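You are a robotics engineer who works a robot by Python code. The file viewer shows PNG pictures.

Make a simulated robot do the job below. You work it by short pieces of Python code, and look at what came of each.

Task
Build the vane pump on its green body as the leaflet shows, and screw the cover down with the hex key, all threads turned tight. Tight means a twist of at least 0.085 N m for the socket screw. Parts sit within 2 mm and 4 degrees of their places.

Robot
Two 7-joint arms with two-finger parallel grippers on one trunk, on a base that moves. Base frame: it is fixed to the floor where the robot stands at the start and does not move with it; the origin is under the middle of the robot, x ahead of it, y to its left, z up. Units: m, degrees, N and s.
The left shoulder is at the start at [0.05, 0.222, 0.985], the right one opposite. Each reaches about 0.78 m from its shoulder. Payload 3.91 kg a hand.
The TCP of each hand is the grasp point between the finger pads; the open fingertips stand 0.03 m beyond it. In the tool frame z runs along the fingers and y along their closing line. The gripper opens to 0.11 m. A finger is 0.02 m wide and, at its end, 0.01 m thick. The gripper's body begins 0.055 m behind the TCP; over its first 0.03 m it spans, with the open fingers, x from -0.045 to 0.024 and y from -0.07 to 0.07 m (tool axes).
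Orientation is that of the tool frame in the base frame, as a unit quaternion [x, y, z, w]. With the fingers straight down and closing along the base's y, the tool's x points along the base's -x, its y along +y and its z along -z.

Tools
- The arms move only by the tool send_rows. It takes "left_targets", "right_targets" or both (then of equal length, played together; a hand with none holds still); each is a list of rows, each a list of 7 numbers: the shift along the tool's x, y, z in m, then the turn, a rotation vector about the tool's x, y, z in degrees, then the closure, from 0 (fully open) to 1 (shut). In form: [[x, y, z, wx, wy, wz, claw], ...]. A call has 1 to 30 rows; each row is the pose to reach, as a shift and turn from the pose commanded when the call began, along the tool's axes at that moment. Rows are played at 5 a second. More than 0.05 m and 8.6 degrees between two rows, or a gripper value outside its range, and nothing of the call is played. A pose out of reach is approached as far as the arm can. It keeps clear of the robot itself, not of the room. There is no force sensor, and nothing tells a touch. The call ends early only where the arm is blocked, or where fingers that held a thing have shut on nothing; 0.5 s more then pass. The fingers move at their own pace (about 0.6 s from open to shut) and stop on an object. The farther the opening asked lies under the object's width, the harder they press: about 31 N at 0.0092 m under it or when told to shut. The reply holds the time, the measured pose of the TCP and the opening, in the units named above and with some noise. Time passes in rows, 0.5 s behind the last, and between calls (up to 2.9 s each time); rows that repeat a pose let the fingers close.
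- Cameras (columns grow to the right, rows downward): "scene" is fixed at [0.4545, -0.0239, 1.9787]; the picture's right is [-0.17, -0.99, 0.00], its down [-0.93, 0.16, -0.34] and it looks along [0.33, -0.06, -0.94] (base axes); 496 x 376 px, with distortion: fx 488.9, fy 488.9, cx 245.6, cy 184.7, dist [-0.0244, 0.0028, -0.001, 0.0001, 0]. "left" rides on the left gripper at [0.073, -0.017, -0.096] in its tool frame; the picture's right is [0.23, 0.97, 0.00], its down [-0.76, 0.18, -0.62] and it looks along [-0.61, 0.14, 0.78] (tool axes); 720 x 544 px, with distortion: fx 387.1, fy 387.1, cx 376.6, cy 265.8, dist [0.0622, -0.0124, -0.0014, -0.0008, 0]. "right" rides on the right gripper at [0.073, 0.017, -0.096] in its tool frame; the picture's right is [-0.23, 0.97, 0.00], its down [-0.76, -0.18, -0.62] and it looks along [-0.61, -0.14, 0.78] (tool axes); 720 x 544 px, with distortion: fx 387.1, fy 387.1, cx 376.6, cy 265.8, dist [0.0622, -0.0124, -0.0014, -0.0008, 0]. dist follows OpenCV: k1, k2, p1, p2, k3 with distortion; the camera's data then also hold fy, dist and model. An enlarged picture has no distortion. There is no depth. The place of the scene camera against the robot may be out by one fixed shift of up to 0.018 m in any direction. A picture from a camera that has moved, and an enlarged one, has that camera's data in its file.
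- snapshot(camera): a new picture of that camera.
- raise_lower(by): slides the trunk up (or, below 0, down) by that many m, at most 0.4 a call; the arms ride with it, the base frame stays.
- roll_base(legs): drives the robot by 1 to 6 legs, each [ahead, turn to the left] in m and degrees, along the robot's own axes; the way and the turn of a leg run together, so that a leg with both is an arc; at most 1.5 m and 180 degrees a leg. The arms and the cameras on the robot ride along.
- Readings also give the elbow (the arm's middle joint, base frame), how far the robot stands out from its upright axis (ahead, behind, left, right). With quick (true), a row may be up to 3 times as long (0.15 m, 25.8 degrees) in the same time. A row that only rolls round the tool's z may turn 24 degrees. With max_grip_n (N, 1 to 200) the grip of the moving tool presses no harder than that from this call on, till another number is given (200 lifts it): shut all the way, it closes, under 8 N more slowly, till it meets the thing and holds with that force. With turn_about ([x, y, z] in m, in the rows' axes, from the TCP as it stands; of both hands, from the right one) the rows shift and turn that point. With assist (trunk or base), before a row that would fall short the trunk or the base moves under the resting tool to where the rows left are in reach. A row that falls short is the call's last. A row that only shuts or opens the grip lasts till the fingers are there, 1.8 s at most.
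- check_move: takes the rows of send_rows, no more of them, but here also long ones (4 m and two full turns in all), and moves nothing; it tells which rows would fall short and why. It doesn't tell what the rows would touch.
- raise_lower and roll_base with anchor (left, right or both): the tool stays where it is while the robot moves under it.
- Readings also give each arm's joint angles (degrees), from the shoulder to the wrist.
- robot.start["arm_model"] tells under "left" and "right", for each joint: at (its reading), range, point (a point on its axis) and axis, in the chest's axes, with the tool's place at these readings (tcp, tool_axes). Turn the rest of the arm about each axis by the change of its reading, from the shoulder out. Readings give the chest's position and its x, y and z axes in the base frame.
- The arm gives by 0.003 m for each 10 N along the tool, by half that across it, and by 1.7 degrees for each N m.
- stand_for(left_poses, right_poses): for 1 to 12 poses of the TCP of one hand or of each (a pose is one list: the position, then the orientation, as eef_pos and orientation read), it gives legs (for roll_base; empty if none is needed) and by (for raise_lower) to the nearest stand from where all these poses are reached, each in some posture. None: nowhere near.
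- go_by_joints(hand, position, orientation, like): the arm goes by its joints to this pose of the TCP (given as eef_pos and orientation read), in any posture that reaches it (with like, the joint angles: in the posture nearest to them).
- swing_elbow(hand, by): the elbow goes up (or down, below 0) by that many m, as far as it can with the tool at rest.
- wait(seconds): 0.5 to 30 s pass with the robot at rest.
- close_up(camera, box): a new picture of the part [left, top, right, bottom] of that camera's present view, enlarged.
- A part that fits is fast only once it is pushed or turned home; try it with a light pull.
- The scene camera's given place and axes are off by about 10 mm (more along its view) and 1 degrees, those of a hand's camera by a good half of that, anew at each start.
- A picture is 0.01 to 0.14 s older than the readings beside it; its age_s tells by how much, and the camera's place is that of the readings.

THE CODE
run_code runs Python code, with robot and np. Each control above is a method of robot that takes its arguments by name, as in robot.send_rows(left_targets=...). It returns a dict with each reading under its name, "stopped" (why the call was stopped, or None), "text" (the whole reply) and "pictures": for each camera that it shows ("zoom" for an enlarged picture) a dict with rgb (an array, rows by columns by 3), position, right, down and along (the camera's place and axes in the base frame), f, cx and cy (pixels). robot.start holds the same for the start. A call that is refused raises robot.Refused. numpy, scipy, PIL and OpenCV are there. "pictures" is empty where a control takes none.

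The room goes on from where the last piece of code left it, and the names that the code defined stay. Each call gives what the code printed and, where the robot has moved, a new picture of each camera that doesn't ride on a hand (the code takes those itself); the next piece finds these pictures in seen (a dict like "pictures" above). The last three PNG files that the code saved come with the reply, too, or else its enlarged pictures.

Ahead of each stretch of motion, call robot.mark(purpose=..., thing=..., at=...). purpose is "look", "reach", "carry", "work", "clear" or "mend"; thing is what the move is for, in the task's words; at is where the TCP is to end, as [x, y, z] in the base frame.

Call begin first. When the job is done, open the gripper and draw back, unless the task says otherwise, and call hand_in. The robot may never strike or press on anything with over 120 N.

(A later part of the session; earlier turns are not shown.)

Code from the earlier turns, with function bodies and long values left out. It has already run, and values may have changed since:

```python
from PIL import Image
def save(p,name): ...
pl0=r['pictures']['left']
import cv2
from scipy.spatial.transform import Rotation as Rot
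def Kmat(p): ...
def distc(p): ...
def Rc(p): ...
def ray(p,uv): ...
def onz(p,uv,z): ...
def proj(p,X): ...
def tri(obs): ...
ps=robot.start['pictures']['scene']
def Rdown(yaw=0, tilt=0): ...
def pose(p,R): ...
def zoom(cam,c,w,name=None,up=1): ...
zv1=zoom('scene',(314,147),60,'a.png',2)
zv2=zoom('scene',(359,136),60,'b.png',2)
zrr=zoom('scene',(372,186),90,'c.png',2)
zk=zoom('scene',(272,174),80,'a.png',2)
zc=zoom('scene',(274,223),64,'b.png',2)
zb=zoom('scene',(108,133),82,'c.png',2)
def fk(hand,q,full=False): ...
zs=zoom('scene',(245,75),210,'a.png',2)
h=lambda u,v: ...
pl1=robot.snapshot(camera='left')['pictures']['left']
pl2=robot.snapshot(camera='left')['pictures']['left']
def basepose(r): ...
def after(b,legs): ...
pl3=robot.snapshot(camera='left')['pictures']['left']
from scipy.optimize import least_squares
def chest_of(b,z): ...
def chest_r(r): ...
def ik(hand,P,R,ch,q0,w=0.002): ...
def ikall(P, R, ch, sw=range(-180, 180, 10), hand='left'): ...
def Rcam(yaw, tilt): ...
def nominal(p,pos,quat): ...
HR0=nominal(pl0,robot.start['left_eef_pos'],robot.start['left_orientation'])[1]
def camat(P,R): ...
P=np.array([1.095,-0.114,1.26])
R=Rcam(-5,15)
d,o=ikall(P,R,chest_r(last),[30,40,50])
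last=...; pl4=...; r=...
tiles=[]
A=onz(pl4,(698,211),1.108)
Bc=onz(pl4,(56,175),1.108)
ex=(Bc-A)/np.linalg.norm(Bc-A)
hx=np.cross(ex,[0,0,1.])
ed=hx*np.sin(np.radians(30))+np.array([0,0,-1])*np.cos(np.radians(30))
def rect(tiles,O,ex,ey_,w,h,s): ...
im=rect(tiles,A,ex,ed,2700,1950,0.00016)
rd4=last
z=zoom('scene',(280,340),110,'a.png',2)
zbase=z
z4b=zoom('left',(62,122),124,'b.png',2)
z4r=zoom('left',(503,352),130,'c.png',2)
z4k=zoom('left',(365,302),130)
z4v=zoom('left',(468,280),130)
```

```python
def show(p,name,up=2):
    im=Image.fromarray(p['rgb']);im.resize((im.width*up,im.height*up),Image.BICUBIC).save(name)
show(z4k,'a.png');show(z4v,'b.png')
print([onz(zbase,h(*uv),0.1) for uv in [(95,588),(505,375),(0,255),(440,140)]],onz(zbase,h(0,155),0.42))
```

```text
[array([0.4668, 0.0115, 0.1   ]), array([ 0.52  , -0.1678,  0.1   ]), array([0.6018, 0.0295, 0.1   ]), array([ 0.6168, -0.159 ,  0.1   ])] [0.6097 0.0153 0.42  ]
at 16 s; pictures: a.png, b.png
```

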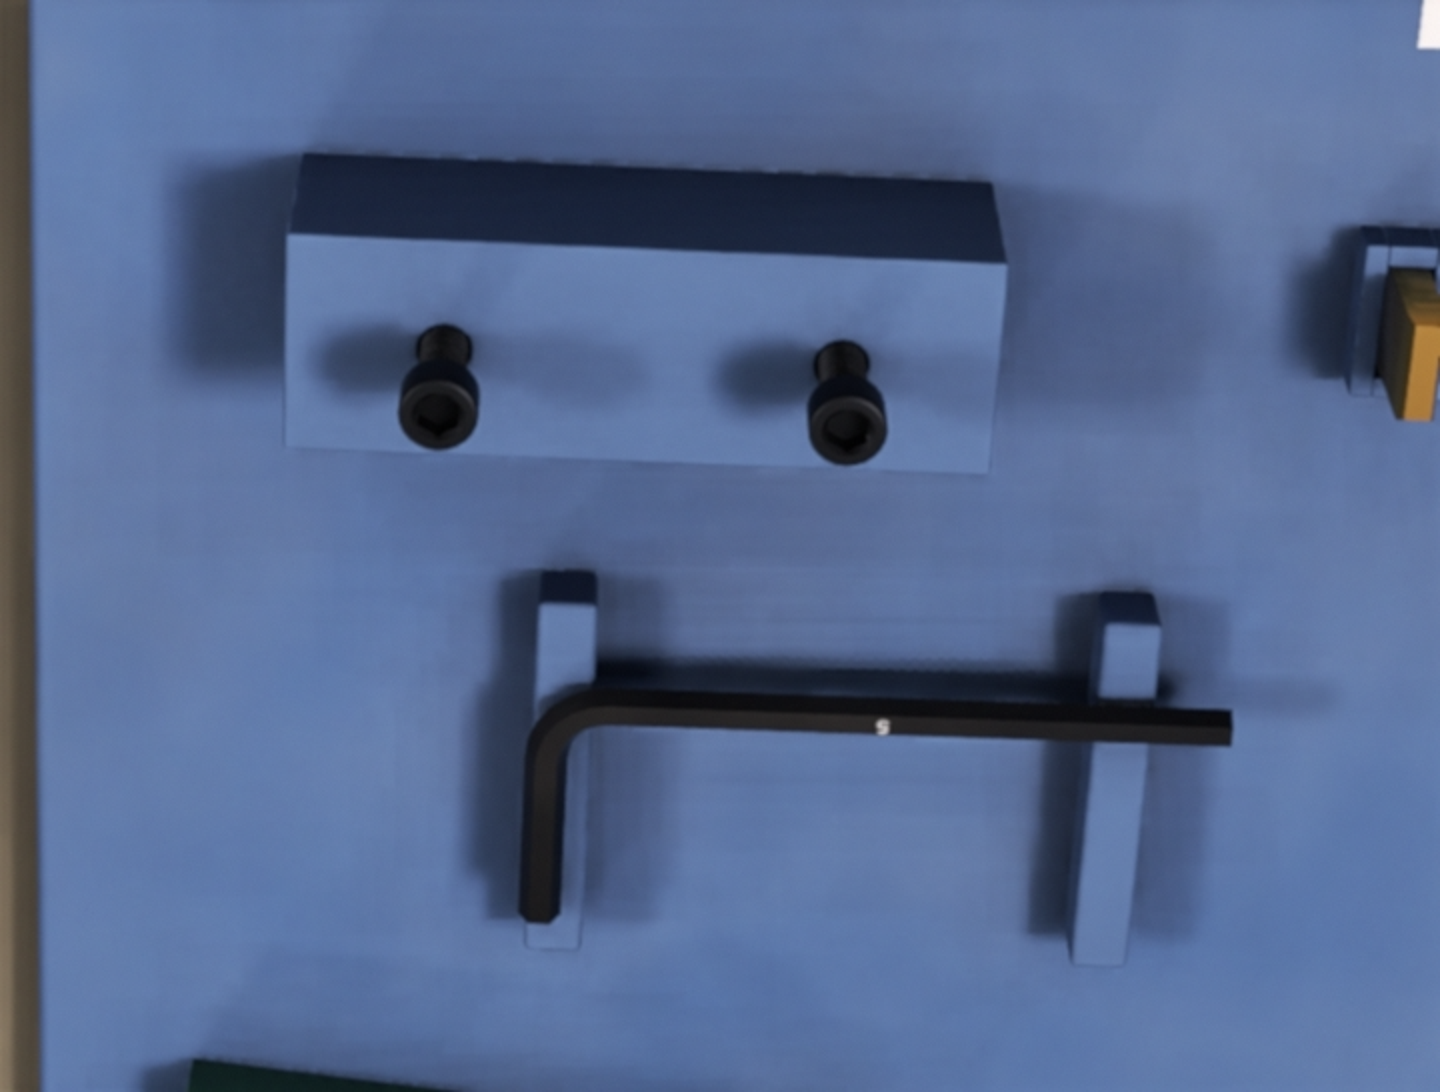

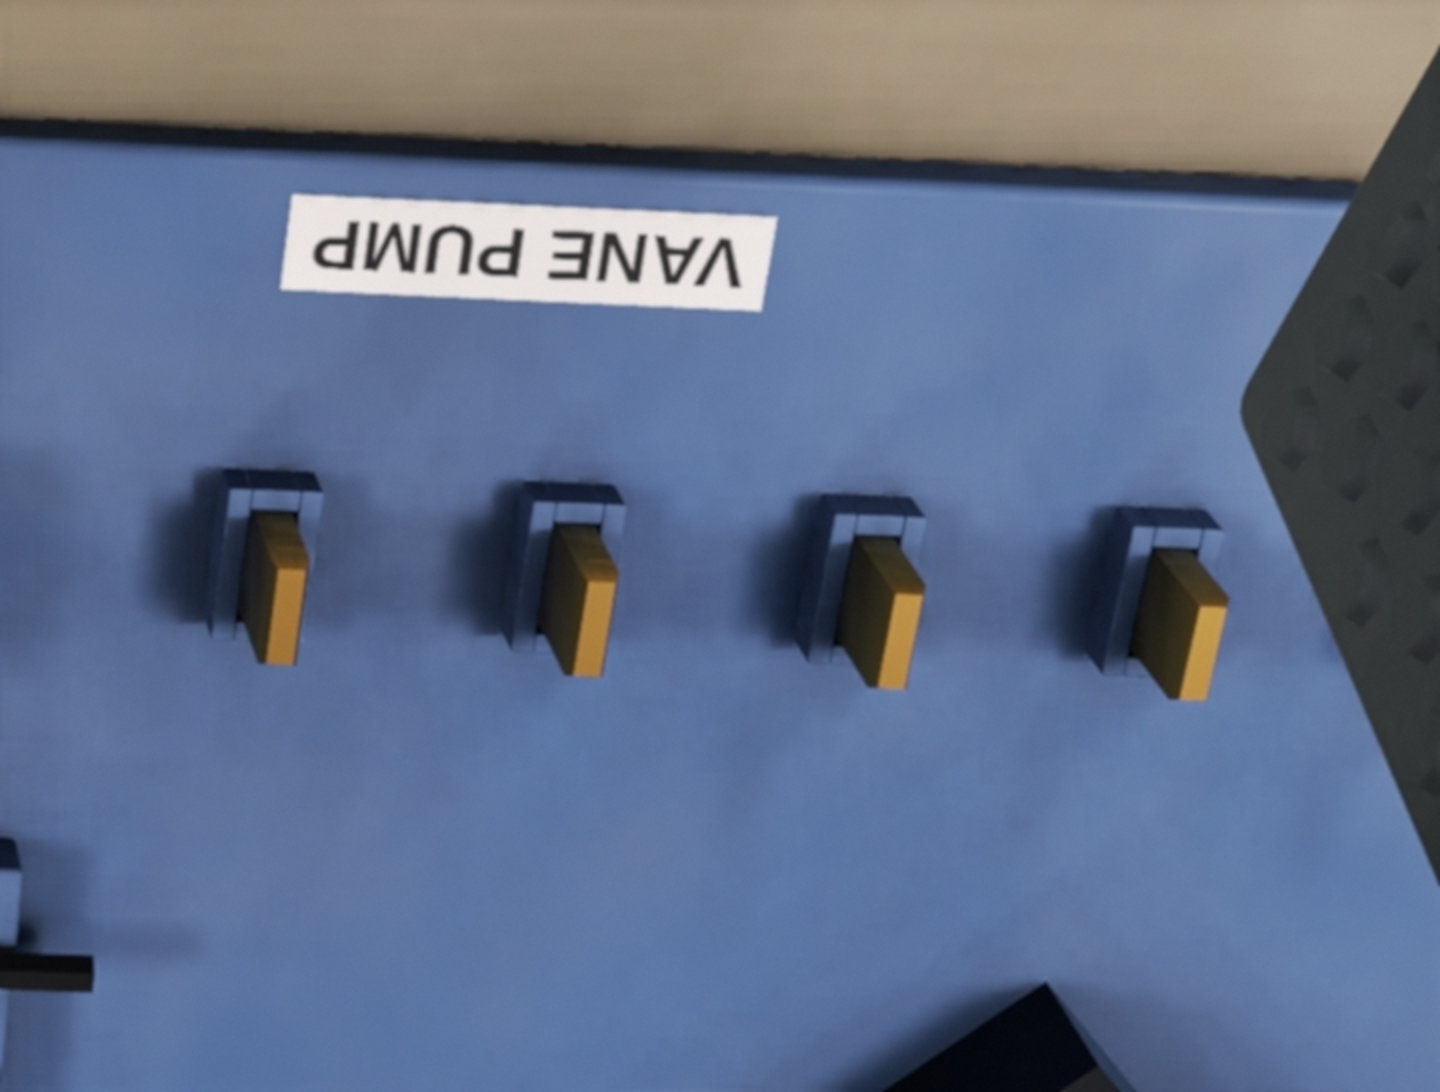

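```python
from scipy.sparse import lil_matrix
def ortho(M): U,_,V=np.linalg.svd(M);return U@V
HR0=ortho(HR0)
a_=np.array([-0.6078,0.1418,0.7813]);a_/=np.linalg.norm(a_);r_=np.array([0.2272,0.9738,0]);r_-=a_*(r_@a_);r_/=np.linalg.norm(r_);HR0=np.array([r_,np.cross(a_,r_),a_]).T
HT0=np.array([0.0733,-0.0169,-0.0957])
def toolof(p):
    M=ortho(Rc(p))@HR0.T;return p['position']-M@HT0,Rot.from_matrix(M)
VIEWS={};OBS=[];PTS={};SAMEZ={};VERT=[]
def addview(n,p,rd=None):
    P,R=toolof(p)
    if rd is not None:
        P2=np.array(rd['left_eef_pos']);R2=Rot.from_quat(rd['left_orientation']);P=(P+P2)/2;R=R*Rot.from_rotvec((R.inv()*R2).as_rotvec()*0.4)
    VIEWS[n]=dict(P0=P,R0=R,d=np.zeros(6))
def addobs(n,p,pts,up=2,sig=1.0):
    for k,uv in pts.items():
        u=(np.array(uv,float)+.5)/up-.5
        nn=cv2.undistortPoints(np.array([[u]],float),Kmat(p),distc(p))[0,0]
        OBS[:]=[o for o in OBS if not(o[0]==n and o[1]==k)]
        OBS.append((n,k,nn,sig/min(p['f'],2900)))
CAL=dict(H=np.zeros(6),S=np.zeros(6))
SC0=ortho(Rc(ps))
def toolpose(n,d=None):
    v=VIEWS[n];d=v['d'] if d is None else d;return v['P0']+d[:3],Rot.from_rotvec(d[3:])*v['R0']
def handcam(P,R,H=None):
    H=CAL['H'] if H is None else H;M=R.as_matrix();return np.array(P)+M@(HT0+H[:3]),M@Rot.from_rotvec(H[3:]).as_matrix()@HR0
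def campose(n,H=None,S=None,d=None):
    if n=='S':
        S=CAL['S'] if S is None else S;return ps['position']+S[:3],Rot.from_rotvec(S[3:]).as_matrix()@SC0
    return handcam(*toolpose(n,d),H)
def withcam(p,oc):
    q=dict(p);q['position']=oc[0];q['right'],q['down'],q['along']=oc[1].T;return q
def cal(p,n): return withcam(p,campose(n))
SIGP,SIGR=0.0005,np.radians(0.06)
EXTRA=[]
def BA(verbose=True):
    names=sorted({o[1] for o in OBS});vs=list(VIEWS)
    for k in names:
        if k not in PTS:
            A=np.zeros((3,3));b=np.zeros(3)
            for o in OBS:
                if o[1]==k:
                    c,C=campose(o[0]);d=C@np.r_[o[2],1];d/=np.linalg.norm(d);M=np.eye(3)-np.outer(d,d);A+=M;b+=M@c
            A[2,2]+=.01;b[2]+=.01*.87;PTS[k]=np.linalg.solve(A,b)
    pi={k:i for i,k in enumerate(names)};vi={k:i for i,k in enumerate(vs+['S'])}
    ov=np.array([vi[o[0]] for o in OBS]);op=np.array([pi[o[1]] for o in OBS]);on=np.array([o[2] for o in OBS]);osg=np.array([o[3] for o in OBS])
    nv=len(vs);x0=np.r_[CAL['H'],CAL['S'],np.concatenate([VIEWS[v]['d'] for v in vs]),np.concatenate([PTS[k] for k in names])]
    def f(x,parts=False):
        H=x[:6];S=x[6:12];D=x[12:12+6*nv].reshape(-1,6);X=x[12+6*nv:].reshape(-1,3)
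        cs=[campose(v,H,S,D[i]) for i,v in enumerate(vs)]+[campose('S',H,S)]
        O=np.array([c[0] for c in cs]);C=np.array([c[1] for c in cs])
        c=np.einsum('ni,nij->nj',X[op]-O[ov],C[ov]);e=(c[:,:2]/c[:,2:]-on)/osg[:,None]
        if parts: return e
        r=[e.ravel(),H[:3]/.004,H[3:]/.008,S[:3]/.02,S[3:]/.02,(D/np.r_[[SIGP]*3,[SIGR]*3]).ravel(),(X[:,2]-.87)/.3]
        for g in SAMEZ.values():
            ii=[pi[k] for k in g if k in pi]
            if len(ii)>1:r.append((X[ii,2]-X[ii,2].mean())/.00005)
        for a,b in VERT:
            if a in pi and b in pi:r.append((X[pi[a],:2]-X[pi[b],:2])/.00005)
        for fn in EXTRA: r.append(fn(H,S,dict(zip(vs,D)),dict(zip(names,X))))
        return np.concatenate(r)
    s=least_squares(f,x0,x_scale=.001,loss='soft_l1',f_scale=2,max_nfev=40);x=s.x
    CAL['H']=x[:6];CAL['S']=x[6:12]
    for i,v in enumerate(vs):VIEWS[v]['d']=x[12+6*i:18+6*i]
    for k in names:PTS[k]=x[12+6*nv+3*pi[k]:][:3]
    sd=np.sqrt(np.diag(np.linalg.pinv(s.jac.T@s.jac)));e=f(x,True)
    if verbose:
        u=np.r_[[1000]*3,[57.3]*3]
        print('H',(CAL['H']*u).round(2),'sd',(sd[:6]*u).round(2));print('S',(CAL['S']*u).round(2),'rms',np.sqrt((e**2).mean()).round(2))
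        for v in vs:print(v,(VIEWS[v]['d']*u).round(2))
        print('bad',[(o[0],o[1],ee.round(1).tolist()) for o,ee in zip(OBS,e) if np.abs(ee).max()>2.5])
addview('0',pl0,robot.start);addview('1',pl1);addview('2',pl2);addview('3',pl3);addview('4',pl4,rd4)
addobs('S',zrr,dict(r1=(274,84),r2=(546,232),r3=(328,614),r4=(51,459),h1=(391,188),h2=(481,237),h3=(119,450),h4=(208,501),r3b=(310,641),r4b=(37,488),rot=(776,353)))
addobs('4',z4r,dict(r1=(716,268),r2=(974,581),r4=(90,685),h1=(793,464),h2=(876,563),h3=(191,704),h4=(280,799),r1b=(664,183),r4b=(59,592),rot=(1175,817)))
addobs('S',zb,dict(b1=(175,272),b2=(645,102),b3=(741,367),b4=(265,543),s1=(259,390),s2=(652,246),sh=(418,250),p1=(351,356),p2=(561,279),l1=(402,567),l4=(414,602)))
addobs('4',z4b,dict(b2=(895,183),b4=(93,993),s1=(36,634),s2=(926,566),sh=(238,629),p1=(240,618),p2=(717,582),l1=(488,993),l4=(522,1080)))
addobs('S',zk,dict(k1=(104,162),k2=(537,54),k3=(578,185),k4=(141,294),k3b=(573,235),k4b=(144,342),sc1=(218,166),sc2=(465,105),five=(589,418)))
addobs('4',z4k,dict(k1=(288,234),k2=(1007,263),k3=(989,473),k4=(286,446),k1b=(303,154),k2b=(992,183),sc1=(438,416),sc2=(847,431),five=(882,726)))
addobs('S',zv1,dict(m1=(128,180),m2=(513,86),m3=(538,158),m4=(151,254),v1=(240,402),v2=(492,339),v3=(743,278)))
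addobs('S',zv2,dict(v4=(256,396),v5=(504,335),v6=(750,273)))
addobs('4',z4v,dict(m1=(292,194),m2=(777,216),m3=(761,311),m4=(280,290),v1=(286,616),v2=(594,628),v3=(900,640),v4=(1202,652)))
addobs('S',zc,dict(c1=(123,217),c2=(787,124),c3=(862,544),c4=(186,640),ch1=(190,281),ch2=(211,418),ch3=(767,340),ch4=(791,478),cb=(494,352)))
addobs('4',z4k,dict(c1b=(193,1060)),sig=2)
addobs('3',pl3,dict(rot=(459.5,208.5),h1=(507.5,200),h2=(522,200)) and dict(rot=(459.5,208.5)),up=1)
addobs('0',pl0,dict(mat1=(216,265)),up=1);addobs('1',pl1,dict(mat1=(271,164),mat4=(272,304)),up=1);addobs('2',pl2,dict(mat4=(278,200),cb=(205,19)),up=1);addobs('4',pl4,dict(mat4=(302.5,238.5)),up=1)
addobs('S',ps,dict(mat1=(251,254),mat4=(224,150)),up=1)
SAMEZ.update(ring=['r1','r2','r3','r4','h1','h2','h3','h4'],mat=['r1b','r2b','r3b','r4b','k1b','k2b','k3b','k4b','mat1','mat4','c1b'],lab=['m1','m2','m3','m4'],body=['b1','b2','b3','b4','s1','s2'],blk=['k1','k2','k3','k4'],vane=['v%d'%i for i in range(1,7)],cov=['c1','c2','c3','c4','ch1','ch2','ch3','ch4'])
VERT+= [(k,k+'b') for k in ('r1','r2','r3','r4','k1','k2','k3','k4','c1')]
BA()
for k in sorted(PTS):print(k,PTS[k])
def crop(p,c,w,up,name):
    x0=int(max(0,c[0]-w/2));y0=int(max(0,c[1]-w*.375));im=Image.fromarray(p['rgb'][y0:y0+int(w*.75),x0:x0+w]);im.resize((im.width*up,im.height*up),Image.BICUBIC).save(name)
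    q=dict(p);q['cx']=p['cx']-x0;q['cy']=p['cy']-y0;q['rgb']=np.array(im);return q
c3=crop(pl3,(560,160),260,5,'a.png');c1=crop(pl1,(150,220),300,4,'b.png');c2=crop(pl2,(440,285),130,8,'c.png')
```

```text
H [-1.56 -3.85  2.66  0.06 -0.09 -0.11] sd [2.55 2.4  4.22 0.21 0.26 0.29]
S [-1.56  0.25  2.87  0.04 -0.02 -0.12] rms 2.77
0 [ 0.34 -0.47  0.52 -0.02 -0.02 -0.01]
1 [ 0.26 -0.58  0.22 -0.04 -0.02 -0.02]
2 [ 0.03 -0.65  0.09 -0.04 -0.   -0.01]
3 [ 0.14 -0.24  0.14 -0.01 -0.01 -0.01]
4 [ 1.23 -1.16 -1.36 -0.1   0.    0.11]
bad [('S', 'r2', [-0.9, 3.6]), ('S', 'r3', [2.8, -4.2]), ('S', 'h2', [-1.6, 3.1]), ('S', 'h3', [-3.4, -0.4]), ('S', 'h4', [-3.1, 0.2]), ('S', 'r4b', [-3.3, 3.8]), ('S', 'rot', [-6.2, -0.9]), ('4', 'r1', [2.6, 2.2]), ('4', 'r4', [4.2, 5.1]), ('4', 'r1b', [-5.1, -7.9]), ('4', 'r4b', [-0.7, -7.3]), ('S', 'b2', [1.5, 2.9]), ('S', 'b4', [-2.8, -0.1]), ('S', 's2', [-0.0, 4.3]), ('S', 'k1', [0.5, -4.7]), ('S', 'k4b', [-0.7, -2.7]), ('4', 'k4', [-0.1, 4.3]), ('S', 'm1', [0.7, -4.1]), ('S', 'm4', [0.8, -4.0]), ('S', 'v2', [1.6, 3.0]), ('S', 'v3', [2.3, 4.5]), ('S', 'v4', [3.3, 6.0]), ('S', 'v5', [0.7, -9.6]), ('S', 'v6', [0.9, -10.1]), ('4', 'v4', [-0.6, -2.9]), ('4', 'c1b', [2.7, 0.2]), ('3', 'rot', [-0.4, 3.7]), ('0', 'mat1', [-11.2, 15.0]), ('1', 'mat1', [-6.7, 5.0]), ('1', 'mat4', [-5.5, -0.7]), ('2', 'mat4', [-4.8, -1.5]), ('4', 'mat4', [-9.0, -0.5]), ('S', 'mat1', [-7.5, -2.8]), ('S', 'mat4', [-5.2, -0.8])]
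b1 [1.0763 0.2912 0.8744]
b2 [1.0982 0.1901 0.8744]
b3 [1.0342 0.1761 0.8744]
b4 [1.011  0.2776 0.8744]
c1 [ 0.7764 -0.0885  0.8699]
c1b [ 0.7764 -0.0885  0.866 ]
c2 [ 0.7738 -0.192   0.8699]
c3 [ 0.707  -0.1898  0.8699]
c4 [ 0.7098 -0.0869  0.8699]
cb [ 0.7611 -0.1467  0.8109]
ch1 [ 0.7647 -0.0973  0.8699]
ch2 [ 0.7429 -0.0967  0.8699]
ch3 [ 0.7406 -0.1821  0.8699]
ch4 [ 0.7189 -0.1813  0.8699]
five [ 0.8488 -0.1733  0.8807]
h1 [ 0.8308 -0.3718  0.8923]
h2 [ 0.816  -0.388   0.8923]
h3 [ 0.7833 -0.2986  0.8923]
h4 [ 0.7686 -0.3147  0.8923]
k1 [ 0.916  -0.0899  0.8895]
k1b [ 0.916  -0.0899  0.866 ]
k2 [ 0.922  -0.1779  0.8896]
k2b [ 0.922  -0.1779  0.866 ]
k3 [ 0.8927 -0.18    0.8896]
k3b [ 0.8927 -0.18    0.866 ]
k4 [ 0.8857 -0.092   0.8895]
k4b [ 0.8857 -0.092   0.866 ]
l1 [1.0106 0.2541 0.8542]
l4 [1.0019 0.252  0.8546]
m1 [ 0.9609 -0.2274  0.8696]
m2 [ 0.9652 -0.2892  0.8696]
m3 [ 0.9523 -0.2903  0.8696]
m4 [ 0.948  -0.2284  0.8696]
mat1 [ 0.6889 -0.0585  0.866 ]
mat4 [ 0.9533 -0.0412  0.866 ]
p1 [1.0499 0.256  0.8752]
p2 [1.0595 0.2108 0.8763]
r1 [ 0.8593 -0.3536  0.8923]
r1b [ 0.8593 -0.3536  0.866 ]
r2 [ 0.8145 -0.4025  0.8923]
r3 [ 0.7411 -0.3368  0.8923]
r3b [ 0.7411 -0.3368  0.866 ]
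r4 [ 0.7839 -0.2851  0.8923]
r4b [ 0.7839 -0.2851  0.866 ]
rot [ 0.78   -0.4409  0.8965]
s1 [1.0457 0.2757 0.8744]
s2 [1.0634 0.1922 0.8744]
sc1 [ 0.9022 -0.1099  0.907 ]
sc2 [ 0.9061 -0.1589  0.9084]
sh [1.0548 0.2335 0.9068]
v1 [ 0.9117 -0.233   0.8873]
v2 [ 0.9144 -0.2725  0.8874]
v3 [ 0.9171 -0.3121  0.8874]
v4 [ 0.9201 -0.3516  0.8874]
v5 [ 0.9308 -0.3918  0.8873]
v6 [ 0.9348 -0.4315  0.8873]
at 16 s; pictures: a.png, b.png, c.png
```

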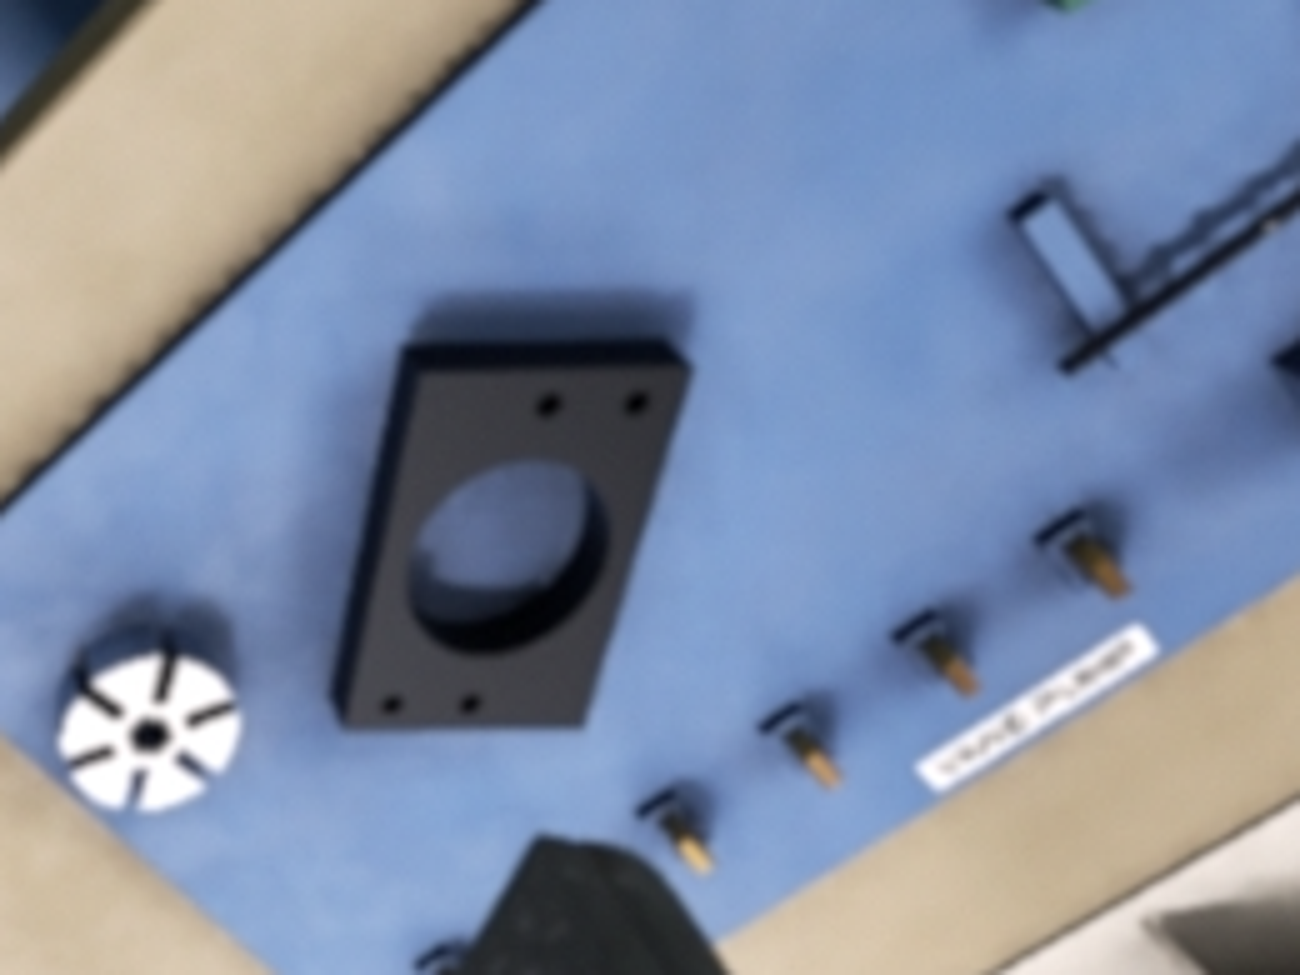

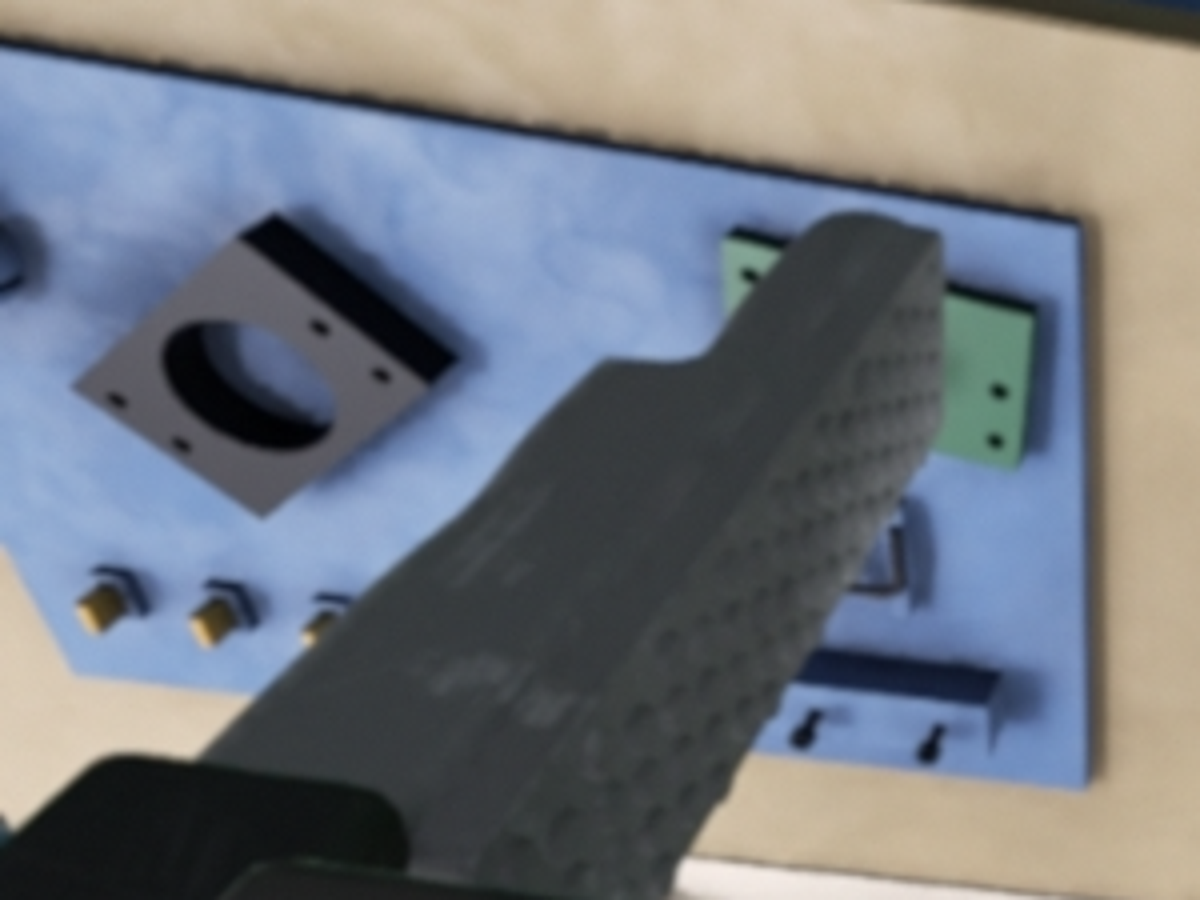

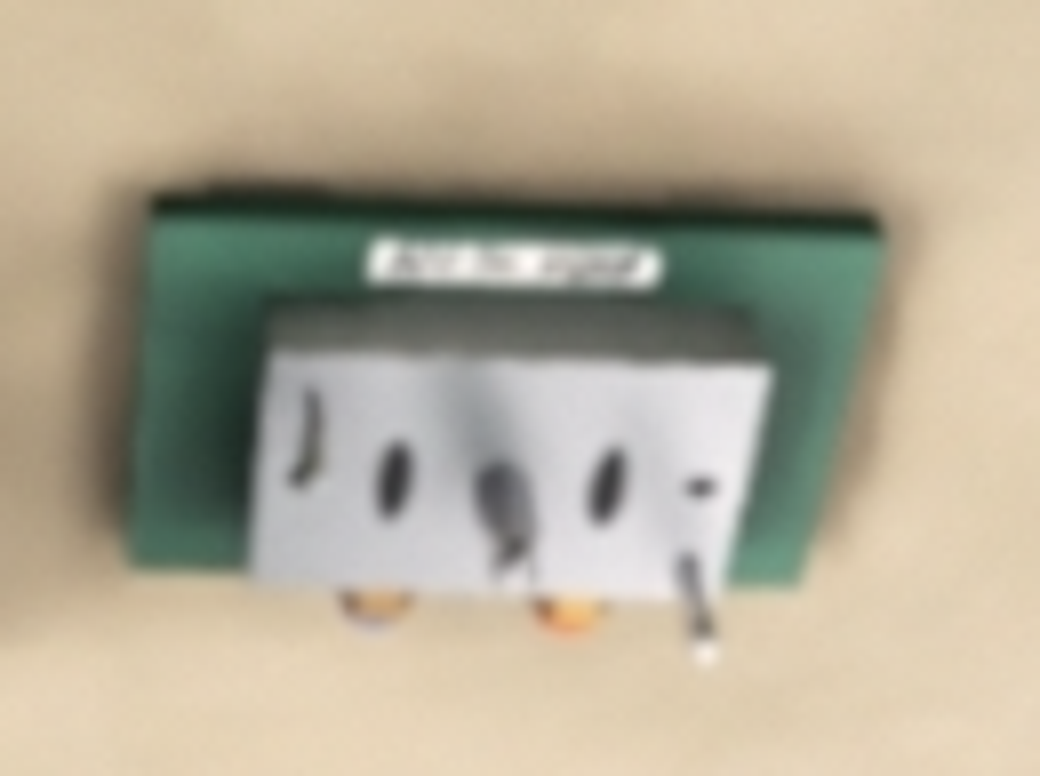

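```python
import scipy.optimize as so
class _S: pass
def GN(f,x0,n=10,eps=1e-6,hub=3.0,**kw):
    x=np.array(x0,float)
    for it in range(n):
        r=f(x);J=np.array([(f(x+eps*e)-r)/eps for e in np.eye(len(x))]).T
        w=np.ones(len(r)) if it<2 else np.sqrt(np.minimum(1,hub/np.maximum(np.abs(r),1e-9)))
        dx=np.linalg.lstsq(J*w[:,None],-r*w,rcond=None)[0];x=x+dx
        if it>2 and np.abs(dx).max()<1e-5:break
    s=_S();s.x=x;s.jac=J;s.fun=f(x);return s
def least_squares(f,x0,**kw):
    return GN(f,x0) if kw.get('loss')=='soft_l1' else so.least_squares(f,x0,**kw)
addobs('3',c3,dict(rot=(149,735),r1=(584,724),r2=(345,727),r3=(418,372),r4=(692,366),h1=(470,704),h2=(392,705),h3=(636,402),h4=(548,405),m1=(1160,650),m4=(1140,623),m3=(914,767),m2=(938,794),v1=(1112,581),v2=(962,677),v3=(824,769),v4=(696,853)),up=5,sig=.5)
addobs('1',c1,dict(r1=(262,519),r2=(72,386),r3=(242,239),r4=(428,384),h1=(181,444),h2=(117,400),h3=(381,374),h4=(319,327),ch1=(995,440),ch2=(1000,390),mat1=(1080,226),mat4=(1087,787),v6=(90,619),v5=(203,632)),up=4,sig=.5)
addobs('2',c2,dict(b1=(722,597),b2=(248,584),b3=(268,351),b4=(774,366),s1=(701,487),p1=(607,486),p2=(395,480),l4=(665,251),l1=(660,287)),up=8,sig=.5)
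PTS.clear();BA()
for k in sorted(PTS):print(k,PTS[k])
```

```text
H [ 1.51 -2.93  1.2   0.87  0.31  0.33] sd [1.2  0.79 3.86 0.06 0.12 0.08]
S [-12.12   3.92  12.67   0.82  -0.35  -1.19] rms 0.52
0 [ 0.25 -0.62  0.45 -0.04 -0.03 -0.02]
1 [-0.41  0.41 -0.11  0.06  0.03 -0.04]
2 [ 0.17  0.22  0.14  0.02 -0.03  0.02]
3 [-0.1   0.01 -0.04 -0.01  0.02 -0.01]
4 [ 0.09 -0.03 -0.45  0.02 -0.03  0.05]
bad [('1', 'r3', [-2.7, -1.7])]
b1 [1.0841 0.3014 0.8813]
b2 [1.1051 0.199  0.8813]
b3 [1.0385 0.1853 0.8813]
b4 [1.0179 0.2878 0.8813]
c1 [ 0.7748 -0.0767  0.8681]
c1b [ 0.7748 -0.0767  0.8558]
c2 [ 0.7697 -0.1807  0.8681]
c3 [ 0.7023 -0.1772  0.8681]
c4 [ 0.7073 -0.0734  0.8681]
cb [ 0.7382 -0.127   0.8844]
ch1 [ 0.7627 -0.085   0.8681]
ch2 [ 0.7407 -0.0838  0.8681]
ch3 [ 0.7364 -0.1701  0.8681]
ch4 [ 0.7144 -0.1689  0.8681]
five [ 0.8488 -0.1649  0.8707]
h1 [ 0.8284 -0.368   0.8777]
h2 [ 0.8134 -0.3843  0.8777]
h3 [ 0.7802 -0.2931  0.8777]
h4 [ 0.7652 -0.3094  0.8777]
k1 [ 0.9171 -0.0804  0.8811]
k1b [ 0.9171 -0.0804  0.8558]
k2 [ 0.9233 -0.1701  0.8811]
k2b [ 0.9232 -0.1701  0.8558]
k3 [ 0.8937 -0.1721  0.8811]
k3b [ 0.8937 -0.1721  0.8558]
k4 [ 0.8876 -0.0825  0.8811]
k4b [ 0.8876 -0.0825  0.8558]
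l1 [1.0174 0.2653 0.8596]
l4 [1.0086 0.2634 0.8597]
m1 [ 0.9618 -0.2214  0.8563]
m2 [ 0.9662 -0.2846  0.8563]
m3 [ 0.953  -0.2855  0.8563]
m4 [ 0.9487 -0.2222  0.8563]
mat1 [ 0.6746 -0.0594  0.8558]
mat4 [ 0.9533 -0.0429  0.8558]
p1 [1.0569 0.266  0.8819]
p2 [1.0662 0.2207 0.882 ]
r1 [ 0.8579 -0.349   0.8777]
r1b [ 0.8579 -0.349   0.8558]
r2 [ 0.8118 -0.3987  0.8777]
r3 [ 0.7357 -0.328   0.8777]
r3b [ 0.7357 -0.328   0.8558]
r4 [ 0.7815 -0.2783  0.8777]
r4b [ 0.7815 -0.2783  0.8558]
rot [ 0.7745 -0.4403  0.8774]
s1 [1.0528 0.2858 0.8813]
s2 [1.0702 0.2012 0.8813]
sc1 [ 0.9037 -0.1012  0.9002]
sc2 [ 0.9071 -0.1511  0.9   ]
sh [1.0615 0.2428 0.9133]
v1 [ 0.9124 -0.2264  0.8772]
v2 [ 0.9151 -0.2664  0.8772]
v3 [ 0.9178 -0.3065  0.8772]
v4 [ 0.9205 -0.3464  0.8772]
v5 [ 0.9231 -0.3863  0.8772]
v6 [ 0.926  -0.4264  0.8772]
at 16 s; pictures: none, as the robot has not moved
```

```python
c=cal(z4r,'4');ZR=PTS['rot'][2]
def polar(X,C): d=X[:2]-C[:2];return round(np.hypot(*d)*1000,2),round(np.degrees(np.arctan2(d[1],d[0])),1)
hexp=[(1157,785),(1205,782),(1223,814),(1193,850),(1145,854),(1127,822)]
inner=[(1166,758),(1203,756),(1237,772),(1251,796),(1247,829),(1224,857),(1185,876),(1148,879),(1114,864),(1100,840),(1104,807),(1127,780)]
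outer=[(1176,678),(1213,675),(1325,726),(1340,751),(1323,863),(1299,890),(1175,952),(1137,956),(1026,909),(1012,885),(1024,773),(1047,746)]
for L in (hexp,inner,outer): print([polar(onz(c,h(*uv),ZR),PTS['rot']) for uv in L])
addobs('4',z4r,{**{'rx%d'%i:uv for i,uv in enumerate(hexp)},**{'ri%d'%i:uv for i,uv in enumerate(inner)},**{'ro%d'%i:uv for i,uv in enumerate(outer)}})
SAMEZ['rot']=['rot']+['rx%d'%i for i in range(6)]+['ri%d'%i for i in range(12)]+['ro%d'%i for i in range(12)]
c=cal(z4b,'4');print('shaft base',[polar(onz(c,h(*uv),0.8813),PTS['sh']) for uv in [(452,528),(532,560),(555,636),(515,675)]])
for zz in (0.899,0.901,0.903):print('shaft top',[polar(onz(c,h(*uv),zz),PTS['sh']) for uv in [(313,540),(393,572),(425,650),(377,692)]])
c=cal(zb,'S');print('shaft base S',[polar(onz(c,h(*uv),0.8813),PTS['sh']) for uv in [(435,337),(466,345),(489,322)]])
c=cal(zbase,'S');W=[onz(c,h(*uv),0.1) for uv in [(95,588),(505,375),(0,255),(440,140)]];print(W,onz(c,h(0,155),0.42));cc,CC=chest_r(last);print([(CC.T@(w-cc)) for w in W])
print('edge',onz(cal(ps,'S'),(8,349),0.85),onz(cal(ps,'S'),(456.5,230.5),0.85))
print('board top',onz(cal(pl4,'4'),(698,211),1.11),onz(cal(pl4,'4'),(56,175),1.11),tri([(cal(pl4,'4'),(56,175)),(cal(zs,'S'),(24,144))]),tri([(cal(pl4,'4'),(698,211)),(cal(zs,'S'),(470,44))]))
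print('gusset',[tri([(cal(zs,'S'),h(*a)),(cal(pl2,'2'),b)]) for a,b in [((301,575),(298,253))]])
q=crop(z4b,(190,305),240,5,'a.png');q=crop(zb,(222,147),120,9,'b.png')
```

```text
[(np.float64(6.9), np.float64(39.9)), (np.float64(6.95), np.float64(-20.5)), (np.float64(6.95), np.float64(-79.9)), (np.float64(7.06), np.float64(-141.3)), (np.float64(7.33), np.float64(160.5)), (np.float64(7.01), np.float64(102.9))]
[(np.float64(11.07), np.float64(24.4)), (np.float64(10.99), np.float64(-3.8)), (np.float64(10.91), np.float64(-37.1)), (np.float64(11.04), np.float64(-64.5)), (np.float64(11.26), np.float64(-95.4)), (np.float64(11.3), np.float64(-123.8)), (np.float64(11.23), np.float64(-155.4)), (np.float64(11.29), np.float64(176.8)), (np.float64(11.19), np.float64(144.6)), (np.float64(11.08), np.float64(117.4)), (np.float64(11.03), np.float64(86.3)), (np.float64(10.74), np.float64(57.8))]
[(np.float64(24.97), np.float64(17.2)), (np.float64(24.99), np.float64(5.0)), (np.float64(24.59), np.float64(-43.4)), (np.float64(24.71), np.float64(-56.0)), (np.float64(25.1), np.float64(-103.6)), (np.float64(24.96), np.float64(-116.2)), (np.float64(25.03), np.float64(-162.7)), (np.float64(25.25), np.float64(-175.5)), (np.float64(25.07), np.float64(137.1)), (np.float64(24.93), np.float64(125.0)), (np.float64(25.08), np.float64(77.5)), (np.float64(24.82), np.float64(65.2))]
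shaft base [(np.float64(6.89), np.float64(19.0)), (np.float64(6.48), np.float64(-46.5)), (np.float64(6.15), np.float64(-114.2)), (np.float64(6.87), np.float64(-170.0))]
shaft top [(np.float64(6.97), np.float64(20.6)), (np.float64(6.18), np.float64(-42.8)), (np.float64(6.21), np.float64(-111.6)), (np.float64(6.8), np.float64(-174.1))]
shaft top [(np.float64(6.92), np.float64(8.2)), (np.float64(7.44), np.float64(-49.2)), (np.float64(7.46), np.float64(-105.0)), (np.float64(6.74), np.float64(-161.4))]
shaft top [(np.float64(7.18), np.float64(-3.8)), (np.float64(8.77), np.float64(-53.7)), (np.float64(8.77), np.float64(-100.3)), (np.float64(7.01), np.float64(-149.1))]
shaft base S [(np.float64(6.48), np.float64(120.6)), (np.float64(6.49), np.float64(-173.9)), (np.float64(6.3), np.float64(-108.7))]
[array([0.4673, 0.0426, 0.1   ]), array([ 0.517, -0.139,  0.1  ]), array([0.6037, 0.0579, 0.1   ]), array([ 0.6147, -0.1322,  0.1   ])] [0.6097 0.0388 0.42  ]
[array([-0.1187,  0.2075, -1.1261]), array([ 0.0695,  0.207 , -1.1261]), array([-0.0971,  0.343 , -1.1261]), array([ 0.089 ,  0.3029, -1.1261])]
edge [0.5706 0.517  0.85  ] [ 0.641  -0.5551  0.85  ]
board top [ 1.1    -0.3416  1.11  ] [1.0716 0.0811 1.11  ] (array([1.0724, 0.0795, 1.1125]), [np.float64(0.00016111315301663138), np.float64(0.00016111315301645506)]) (array([ 1.1   , -0.3408,  1.1106]), [np.float64(0.00014573415733231722), np.float64(0.0001457341573320883)])
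gusset [(array([ 1.0432, -0.0047,  0.8587]), [np.float64(0.001434690812913332), np.float64(0.0014346908129132475)])]
at 16 s; pictures: a.png, b.png
```

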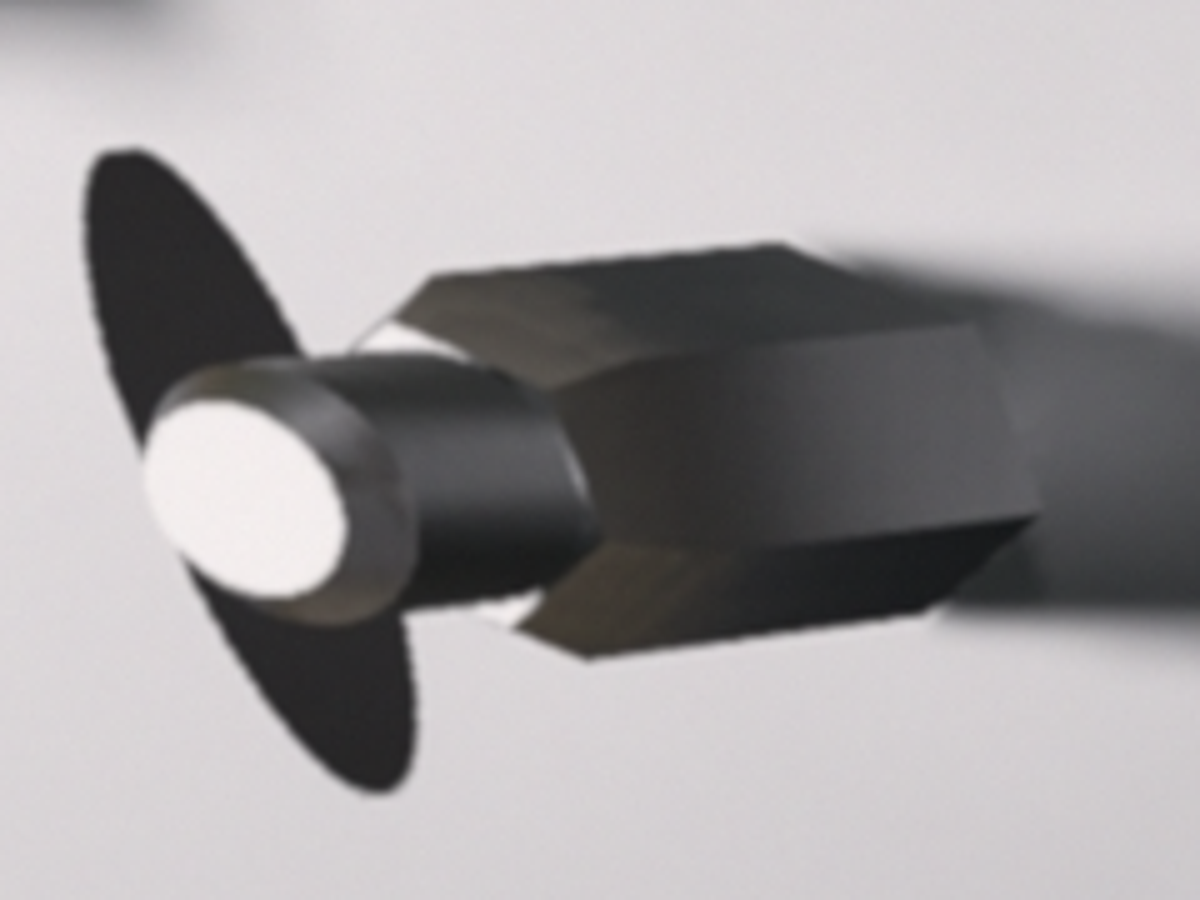

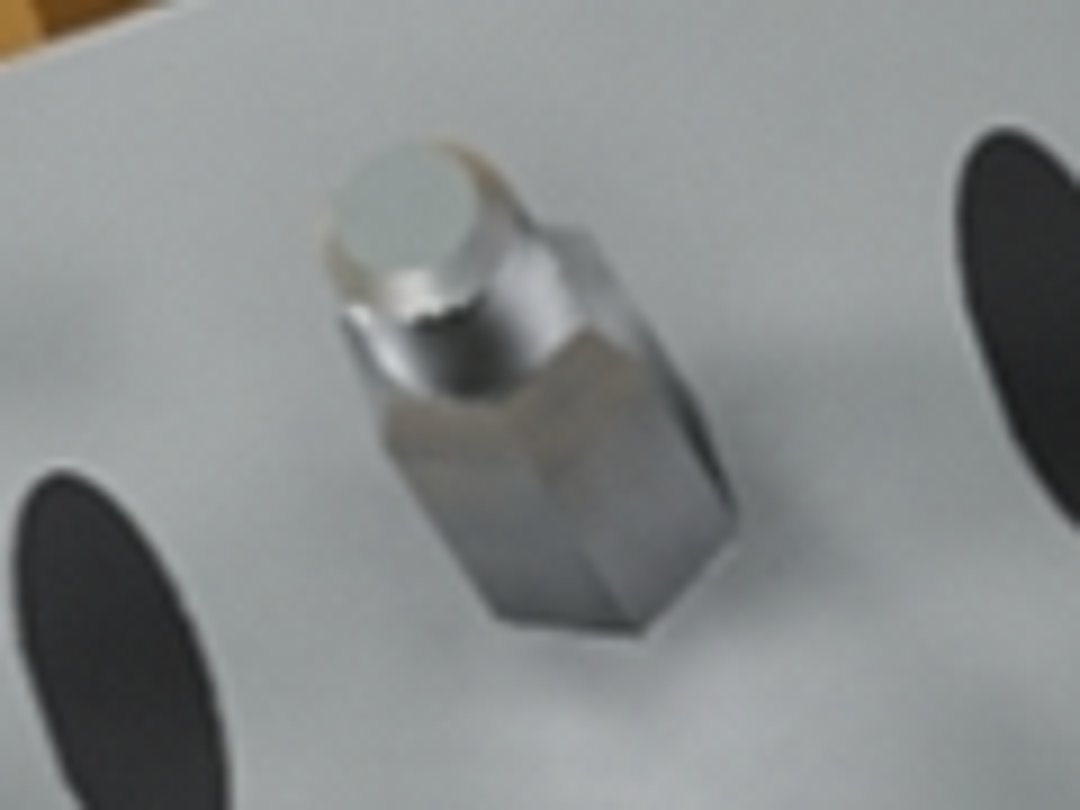

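```python
from scipy.spatial.transform import Slerp
from scipy.ndimage import gaussian_filter1d
CMD=dict(P=np.array([1.095,-0.114,1.26]),R=Rcam(-5,15),c=0.0)
LOG=[]
def claw(w): return float(np.clip(1-w/0.11,0,1))
def plan(wps,v=0.04,w=7.0,blend=0.02,nmin=2):
    Ps=[CMD['P']];Rs=[CMD['R']];cs=[CMD['c']]
    for wp in wps:
        Ps.append(np.array(wp[0],float));Rs.append(wp[1] if len(wp)>1 and wp[1] is not None else Rs[-1]);cs.append(wp[2] if len(wp)>2 and wp[2] is not None else cs[-1])
    L=[max(np.linalg.norm(Ps[i+1]-Ps[i])/v,np.degrees((Rs[i].inv()*Rs[i+1]).magnitude())/w,1e-3) for i in range(len(Ps)-1)]
    s=np.r_[0,np.cumsum(L)];M=600;ss=np.linspace(0,s[-1],M)
    Pd=np.array([np.interp(ss,s,np.array(Ps)[:,k]) for k in range(3)]).T
    if len(wps)>1 and blend>0:
        sg=min(blend/v/s[-1]*M,M/6);E=np.r_[2*Pd[0]-Pd[:0:-1],Pd,2*Pd[-1]-Pd[-2::-1]];Pd=gaussian_filter1d(E,sg,axis=0)[M-1:2*M-1]
    n=max(nmin,int(np.ceil(s[-1]+ (2 if s[-1]>1 else 1))))
    wt=np.minimum(1,np.minimum(np.arange(n)+1,n-np.arange(n))/3.);t=np.minimum(np.cumsum(wt)/wt.sum(),1)*s[-1]
    sl=Slerp(s,Rot.concatenate(Rs))
    return [(np.array([np.interp(x,ss,Pd[:,k]) for k in range(3)]),sl(x),float(np.interp(x,s,cs))) for x in t]
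def torows(path):
    Ri=CMD['R'].inv();return [[float(x) for x in np.r_[Ri.apply(P-CMD['P']),np.degrees((Ri*R).as_rotvec()),c]] for P,R,c in path]
def brief(r):
    P=np.array(r['left_eef_pos']);R=Rot.from_quat(r['left_orientation'])
    print('t',r['time'],'P',P,'err mm',((P-CMD['P'])*1000).round(1),'rot',np.degrees((R*CMD['R'].inv()).as_rotvec()).round(2),'w',r['left_gripper_width'],'q',r['left_joint angles'],'chest',r['chest position'],'stopped',r['stopped'])
def play(path,**kw):
    global last
    for i in range(0,len(path),30):
        seg=path[i:i+30];r=robot.send_rows(left_targets=torows(seg),**kw);last=r
        CMD['P'],CMD['R'],CMD['c']=seg[-1];LOG.append((dict(CMD),{k:v for k,v in r.items() if k!='pictures'}));brief(r)
        if r['stopped']: print(r['text']);raise RuntimeError('stopped')
    return r
def move(*wps,kw={},**k): return play(plan(wps,**k),**kw)
def check(*wps,**k): return robot.check_move(left_targets=torows(plan(wps,**k)[:30]))['text']
# finger tips at full opening, for the finger's place in the camera
fA0=zoom('left',(212,190),120);fB0=zoom('left',(545,255),120)
ROT=PTS['rot'].copy();Rg=Rcam(-19.3,0)
robot.mark(purpose='reach',thing='rotor',at=[float(ROT[0]),float(ROT[1]),0.89])
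wps=[([0.95,-0.22,1.23],Rcam(-12,7),claw(.09)),([ROT[0],ROT[1],1.06],Rg,claw(.066))]
t=check(*wps);print(t)
r=move(*wps);print(r['text'],r['pictures'].keys())
pl5=robot.snapshot(camera='left')['pictures']['left'];save(pl5,'a.png');addview('5',pl5,r)
```

```text
every row is in reach
t 19.6 P [ 0.7727 -0.4404  1.0573] err mm [-1.8 -0.1 -2.7] rot [-0.02 -0.11  0.19] w 0.0663 q [-34.3, 133.5, 12.2, 99.8, -55.4, 59.0, 73.6] chest [0.2991, -0.1271, 1.2258] stopped None
time: 19.6
left_eef_pos: [0.7727, -0.4404, 1.0573]
left_orientation: [0.986, -0.166, 0.001, 0.0]
left_gripper_width: 0.0663
left_joint angles: [-34.3, 133.5, 12.2, 99.8, -55.4, 59.0, 73.6]
left_elbow: [0.766, -0.1868, 1.3847]
right_eef_pos: [0.1291, -0.5595, 1.3204]
right_orientation: [0.606, 0.796, 0.0, 0.001]
right_gripper_width: 0.1099
right_joint angles: [-15.7, 137.0, 41.2, 92.8, -43.3, 101.1, -148.3]
right_elbow: [-0.0686, -0.3605, 1.4399]
left joints allow a turn about the tool's z of: [250.0, -110.0]
trunk travel left (down, up): [-0.467, 0.015]
robot x, y, heading: [0.2985, -0.1285, -74.4]
stands out: [0.488, 0.293, 0.506, 0.49]
chest position: [0.2991, -0.1271, 1.2258]
chest axes: [[0.2668, -0.9637, 0.0], [0.9637, 0.2668, -0.0001], [0.0001, 0.0001, 1.0]] dict_keys([])
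at 20 s; pictures: scene, a.png
```

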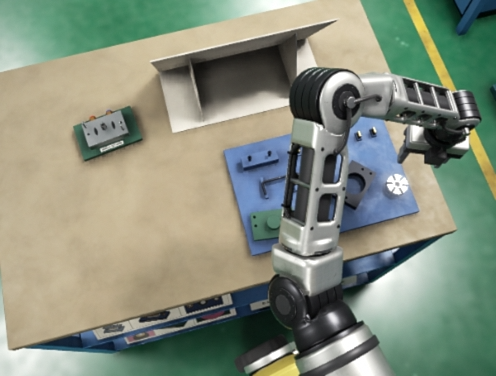

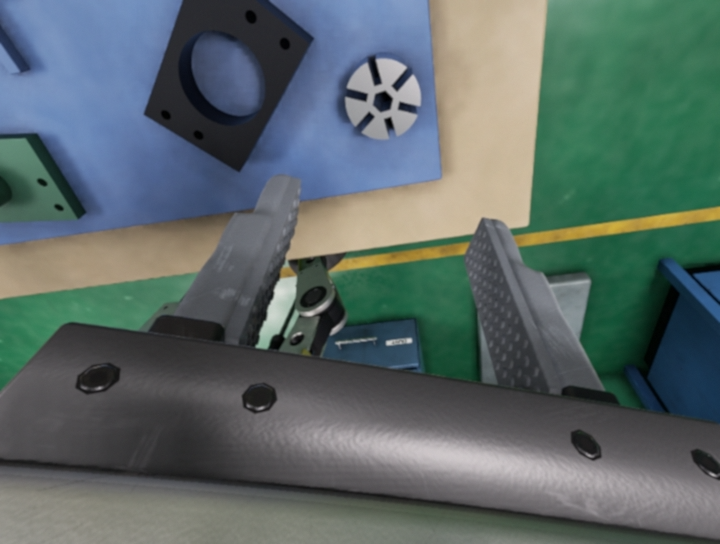

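```python
def sync(g=1.0,p=None):
    P=np.array(last['left_eef_pos']);R=Rot.from_quat(last['left_orientation'])
    if p is not None:
        P2,R2=toolof(p);P=(P+P2)/2;R=R2*Rot.from_rotvec((R2.inv()*R).as_rotvec()*0.4)
    CMD['P']=CMD['P']+g*(P-CMD['P']);CMD['R']=Rot.from_rotvec((R*CMD['R'].inv()).as_rotvec()*g)*CMD['R']
z5r=zoom('left',(383,98),140,'a.png');z5g=zoom('left',(228,88),232,'b.png')
print(toolof(pl5)[0],toolof(z5r)[0],np.degrees((toolof(pl5)[1]*CMD['R'].inv()).as_rotvec()),np.degrees((toolof(z5r)[1]*CMD['R'].inv()).as_rotvec()))
addview('5',z5r,last)
fA1=zoom('left',(277,205),120);fB1=zoom('left',(495,243),120)
Image.fromarray(np.vstack([np.hstack([fA0['rgb'],fB0['rgb']]),np.hstack([fA1['rgb'],fB1['rgb']])])).save('c.png');print(fA0['rgb'].shape)
```

```text
[ 0.771  -0.4398  1.0585] [ 0.771  -0.4398  1.0585] [-0.0104 -0.1837  0.1388] [-0.0104 -0.1837  0.1388]
(546, 720, 3)
at 20 s; pictures: a.png, b.png, c.png
```

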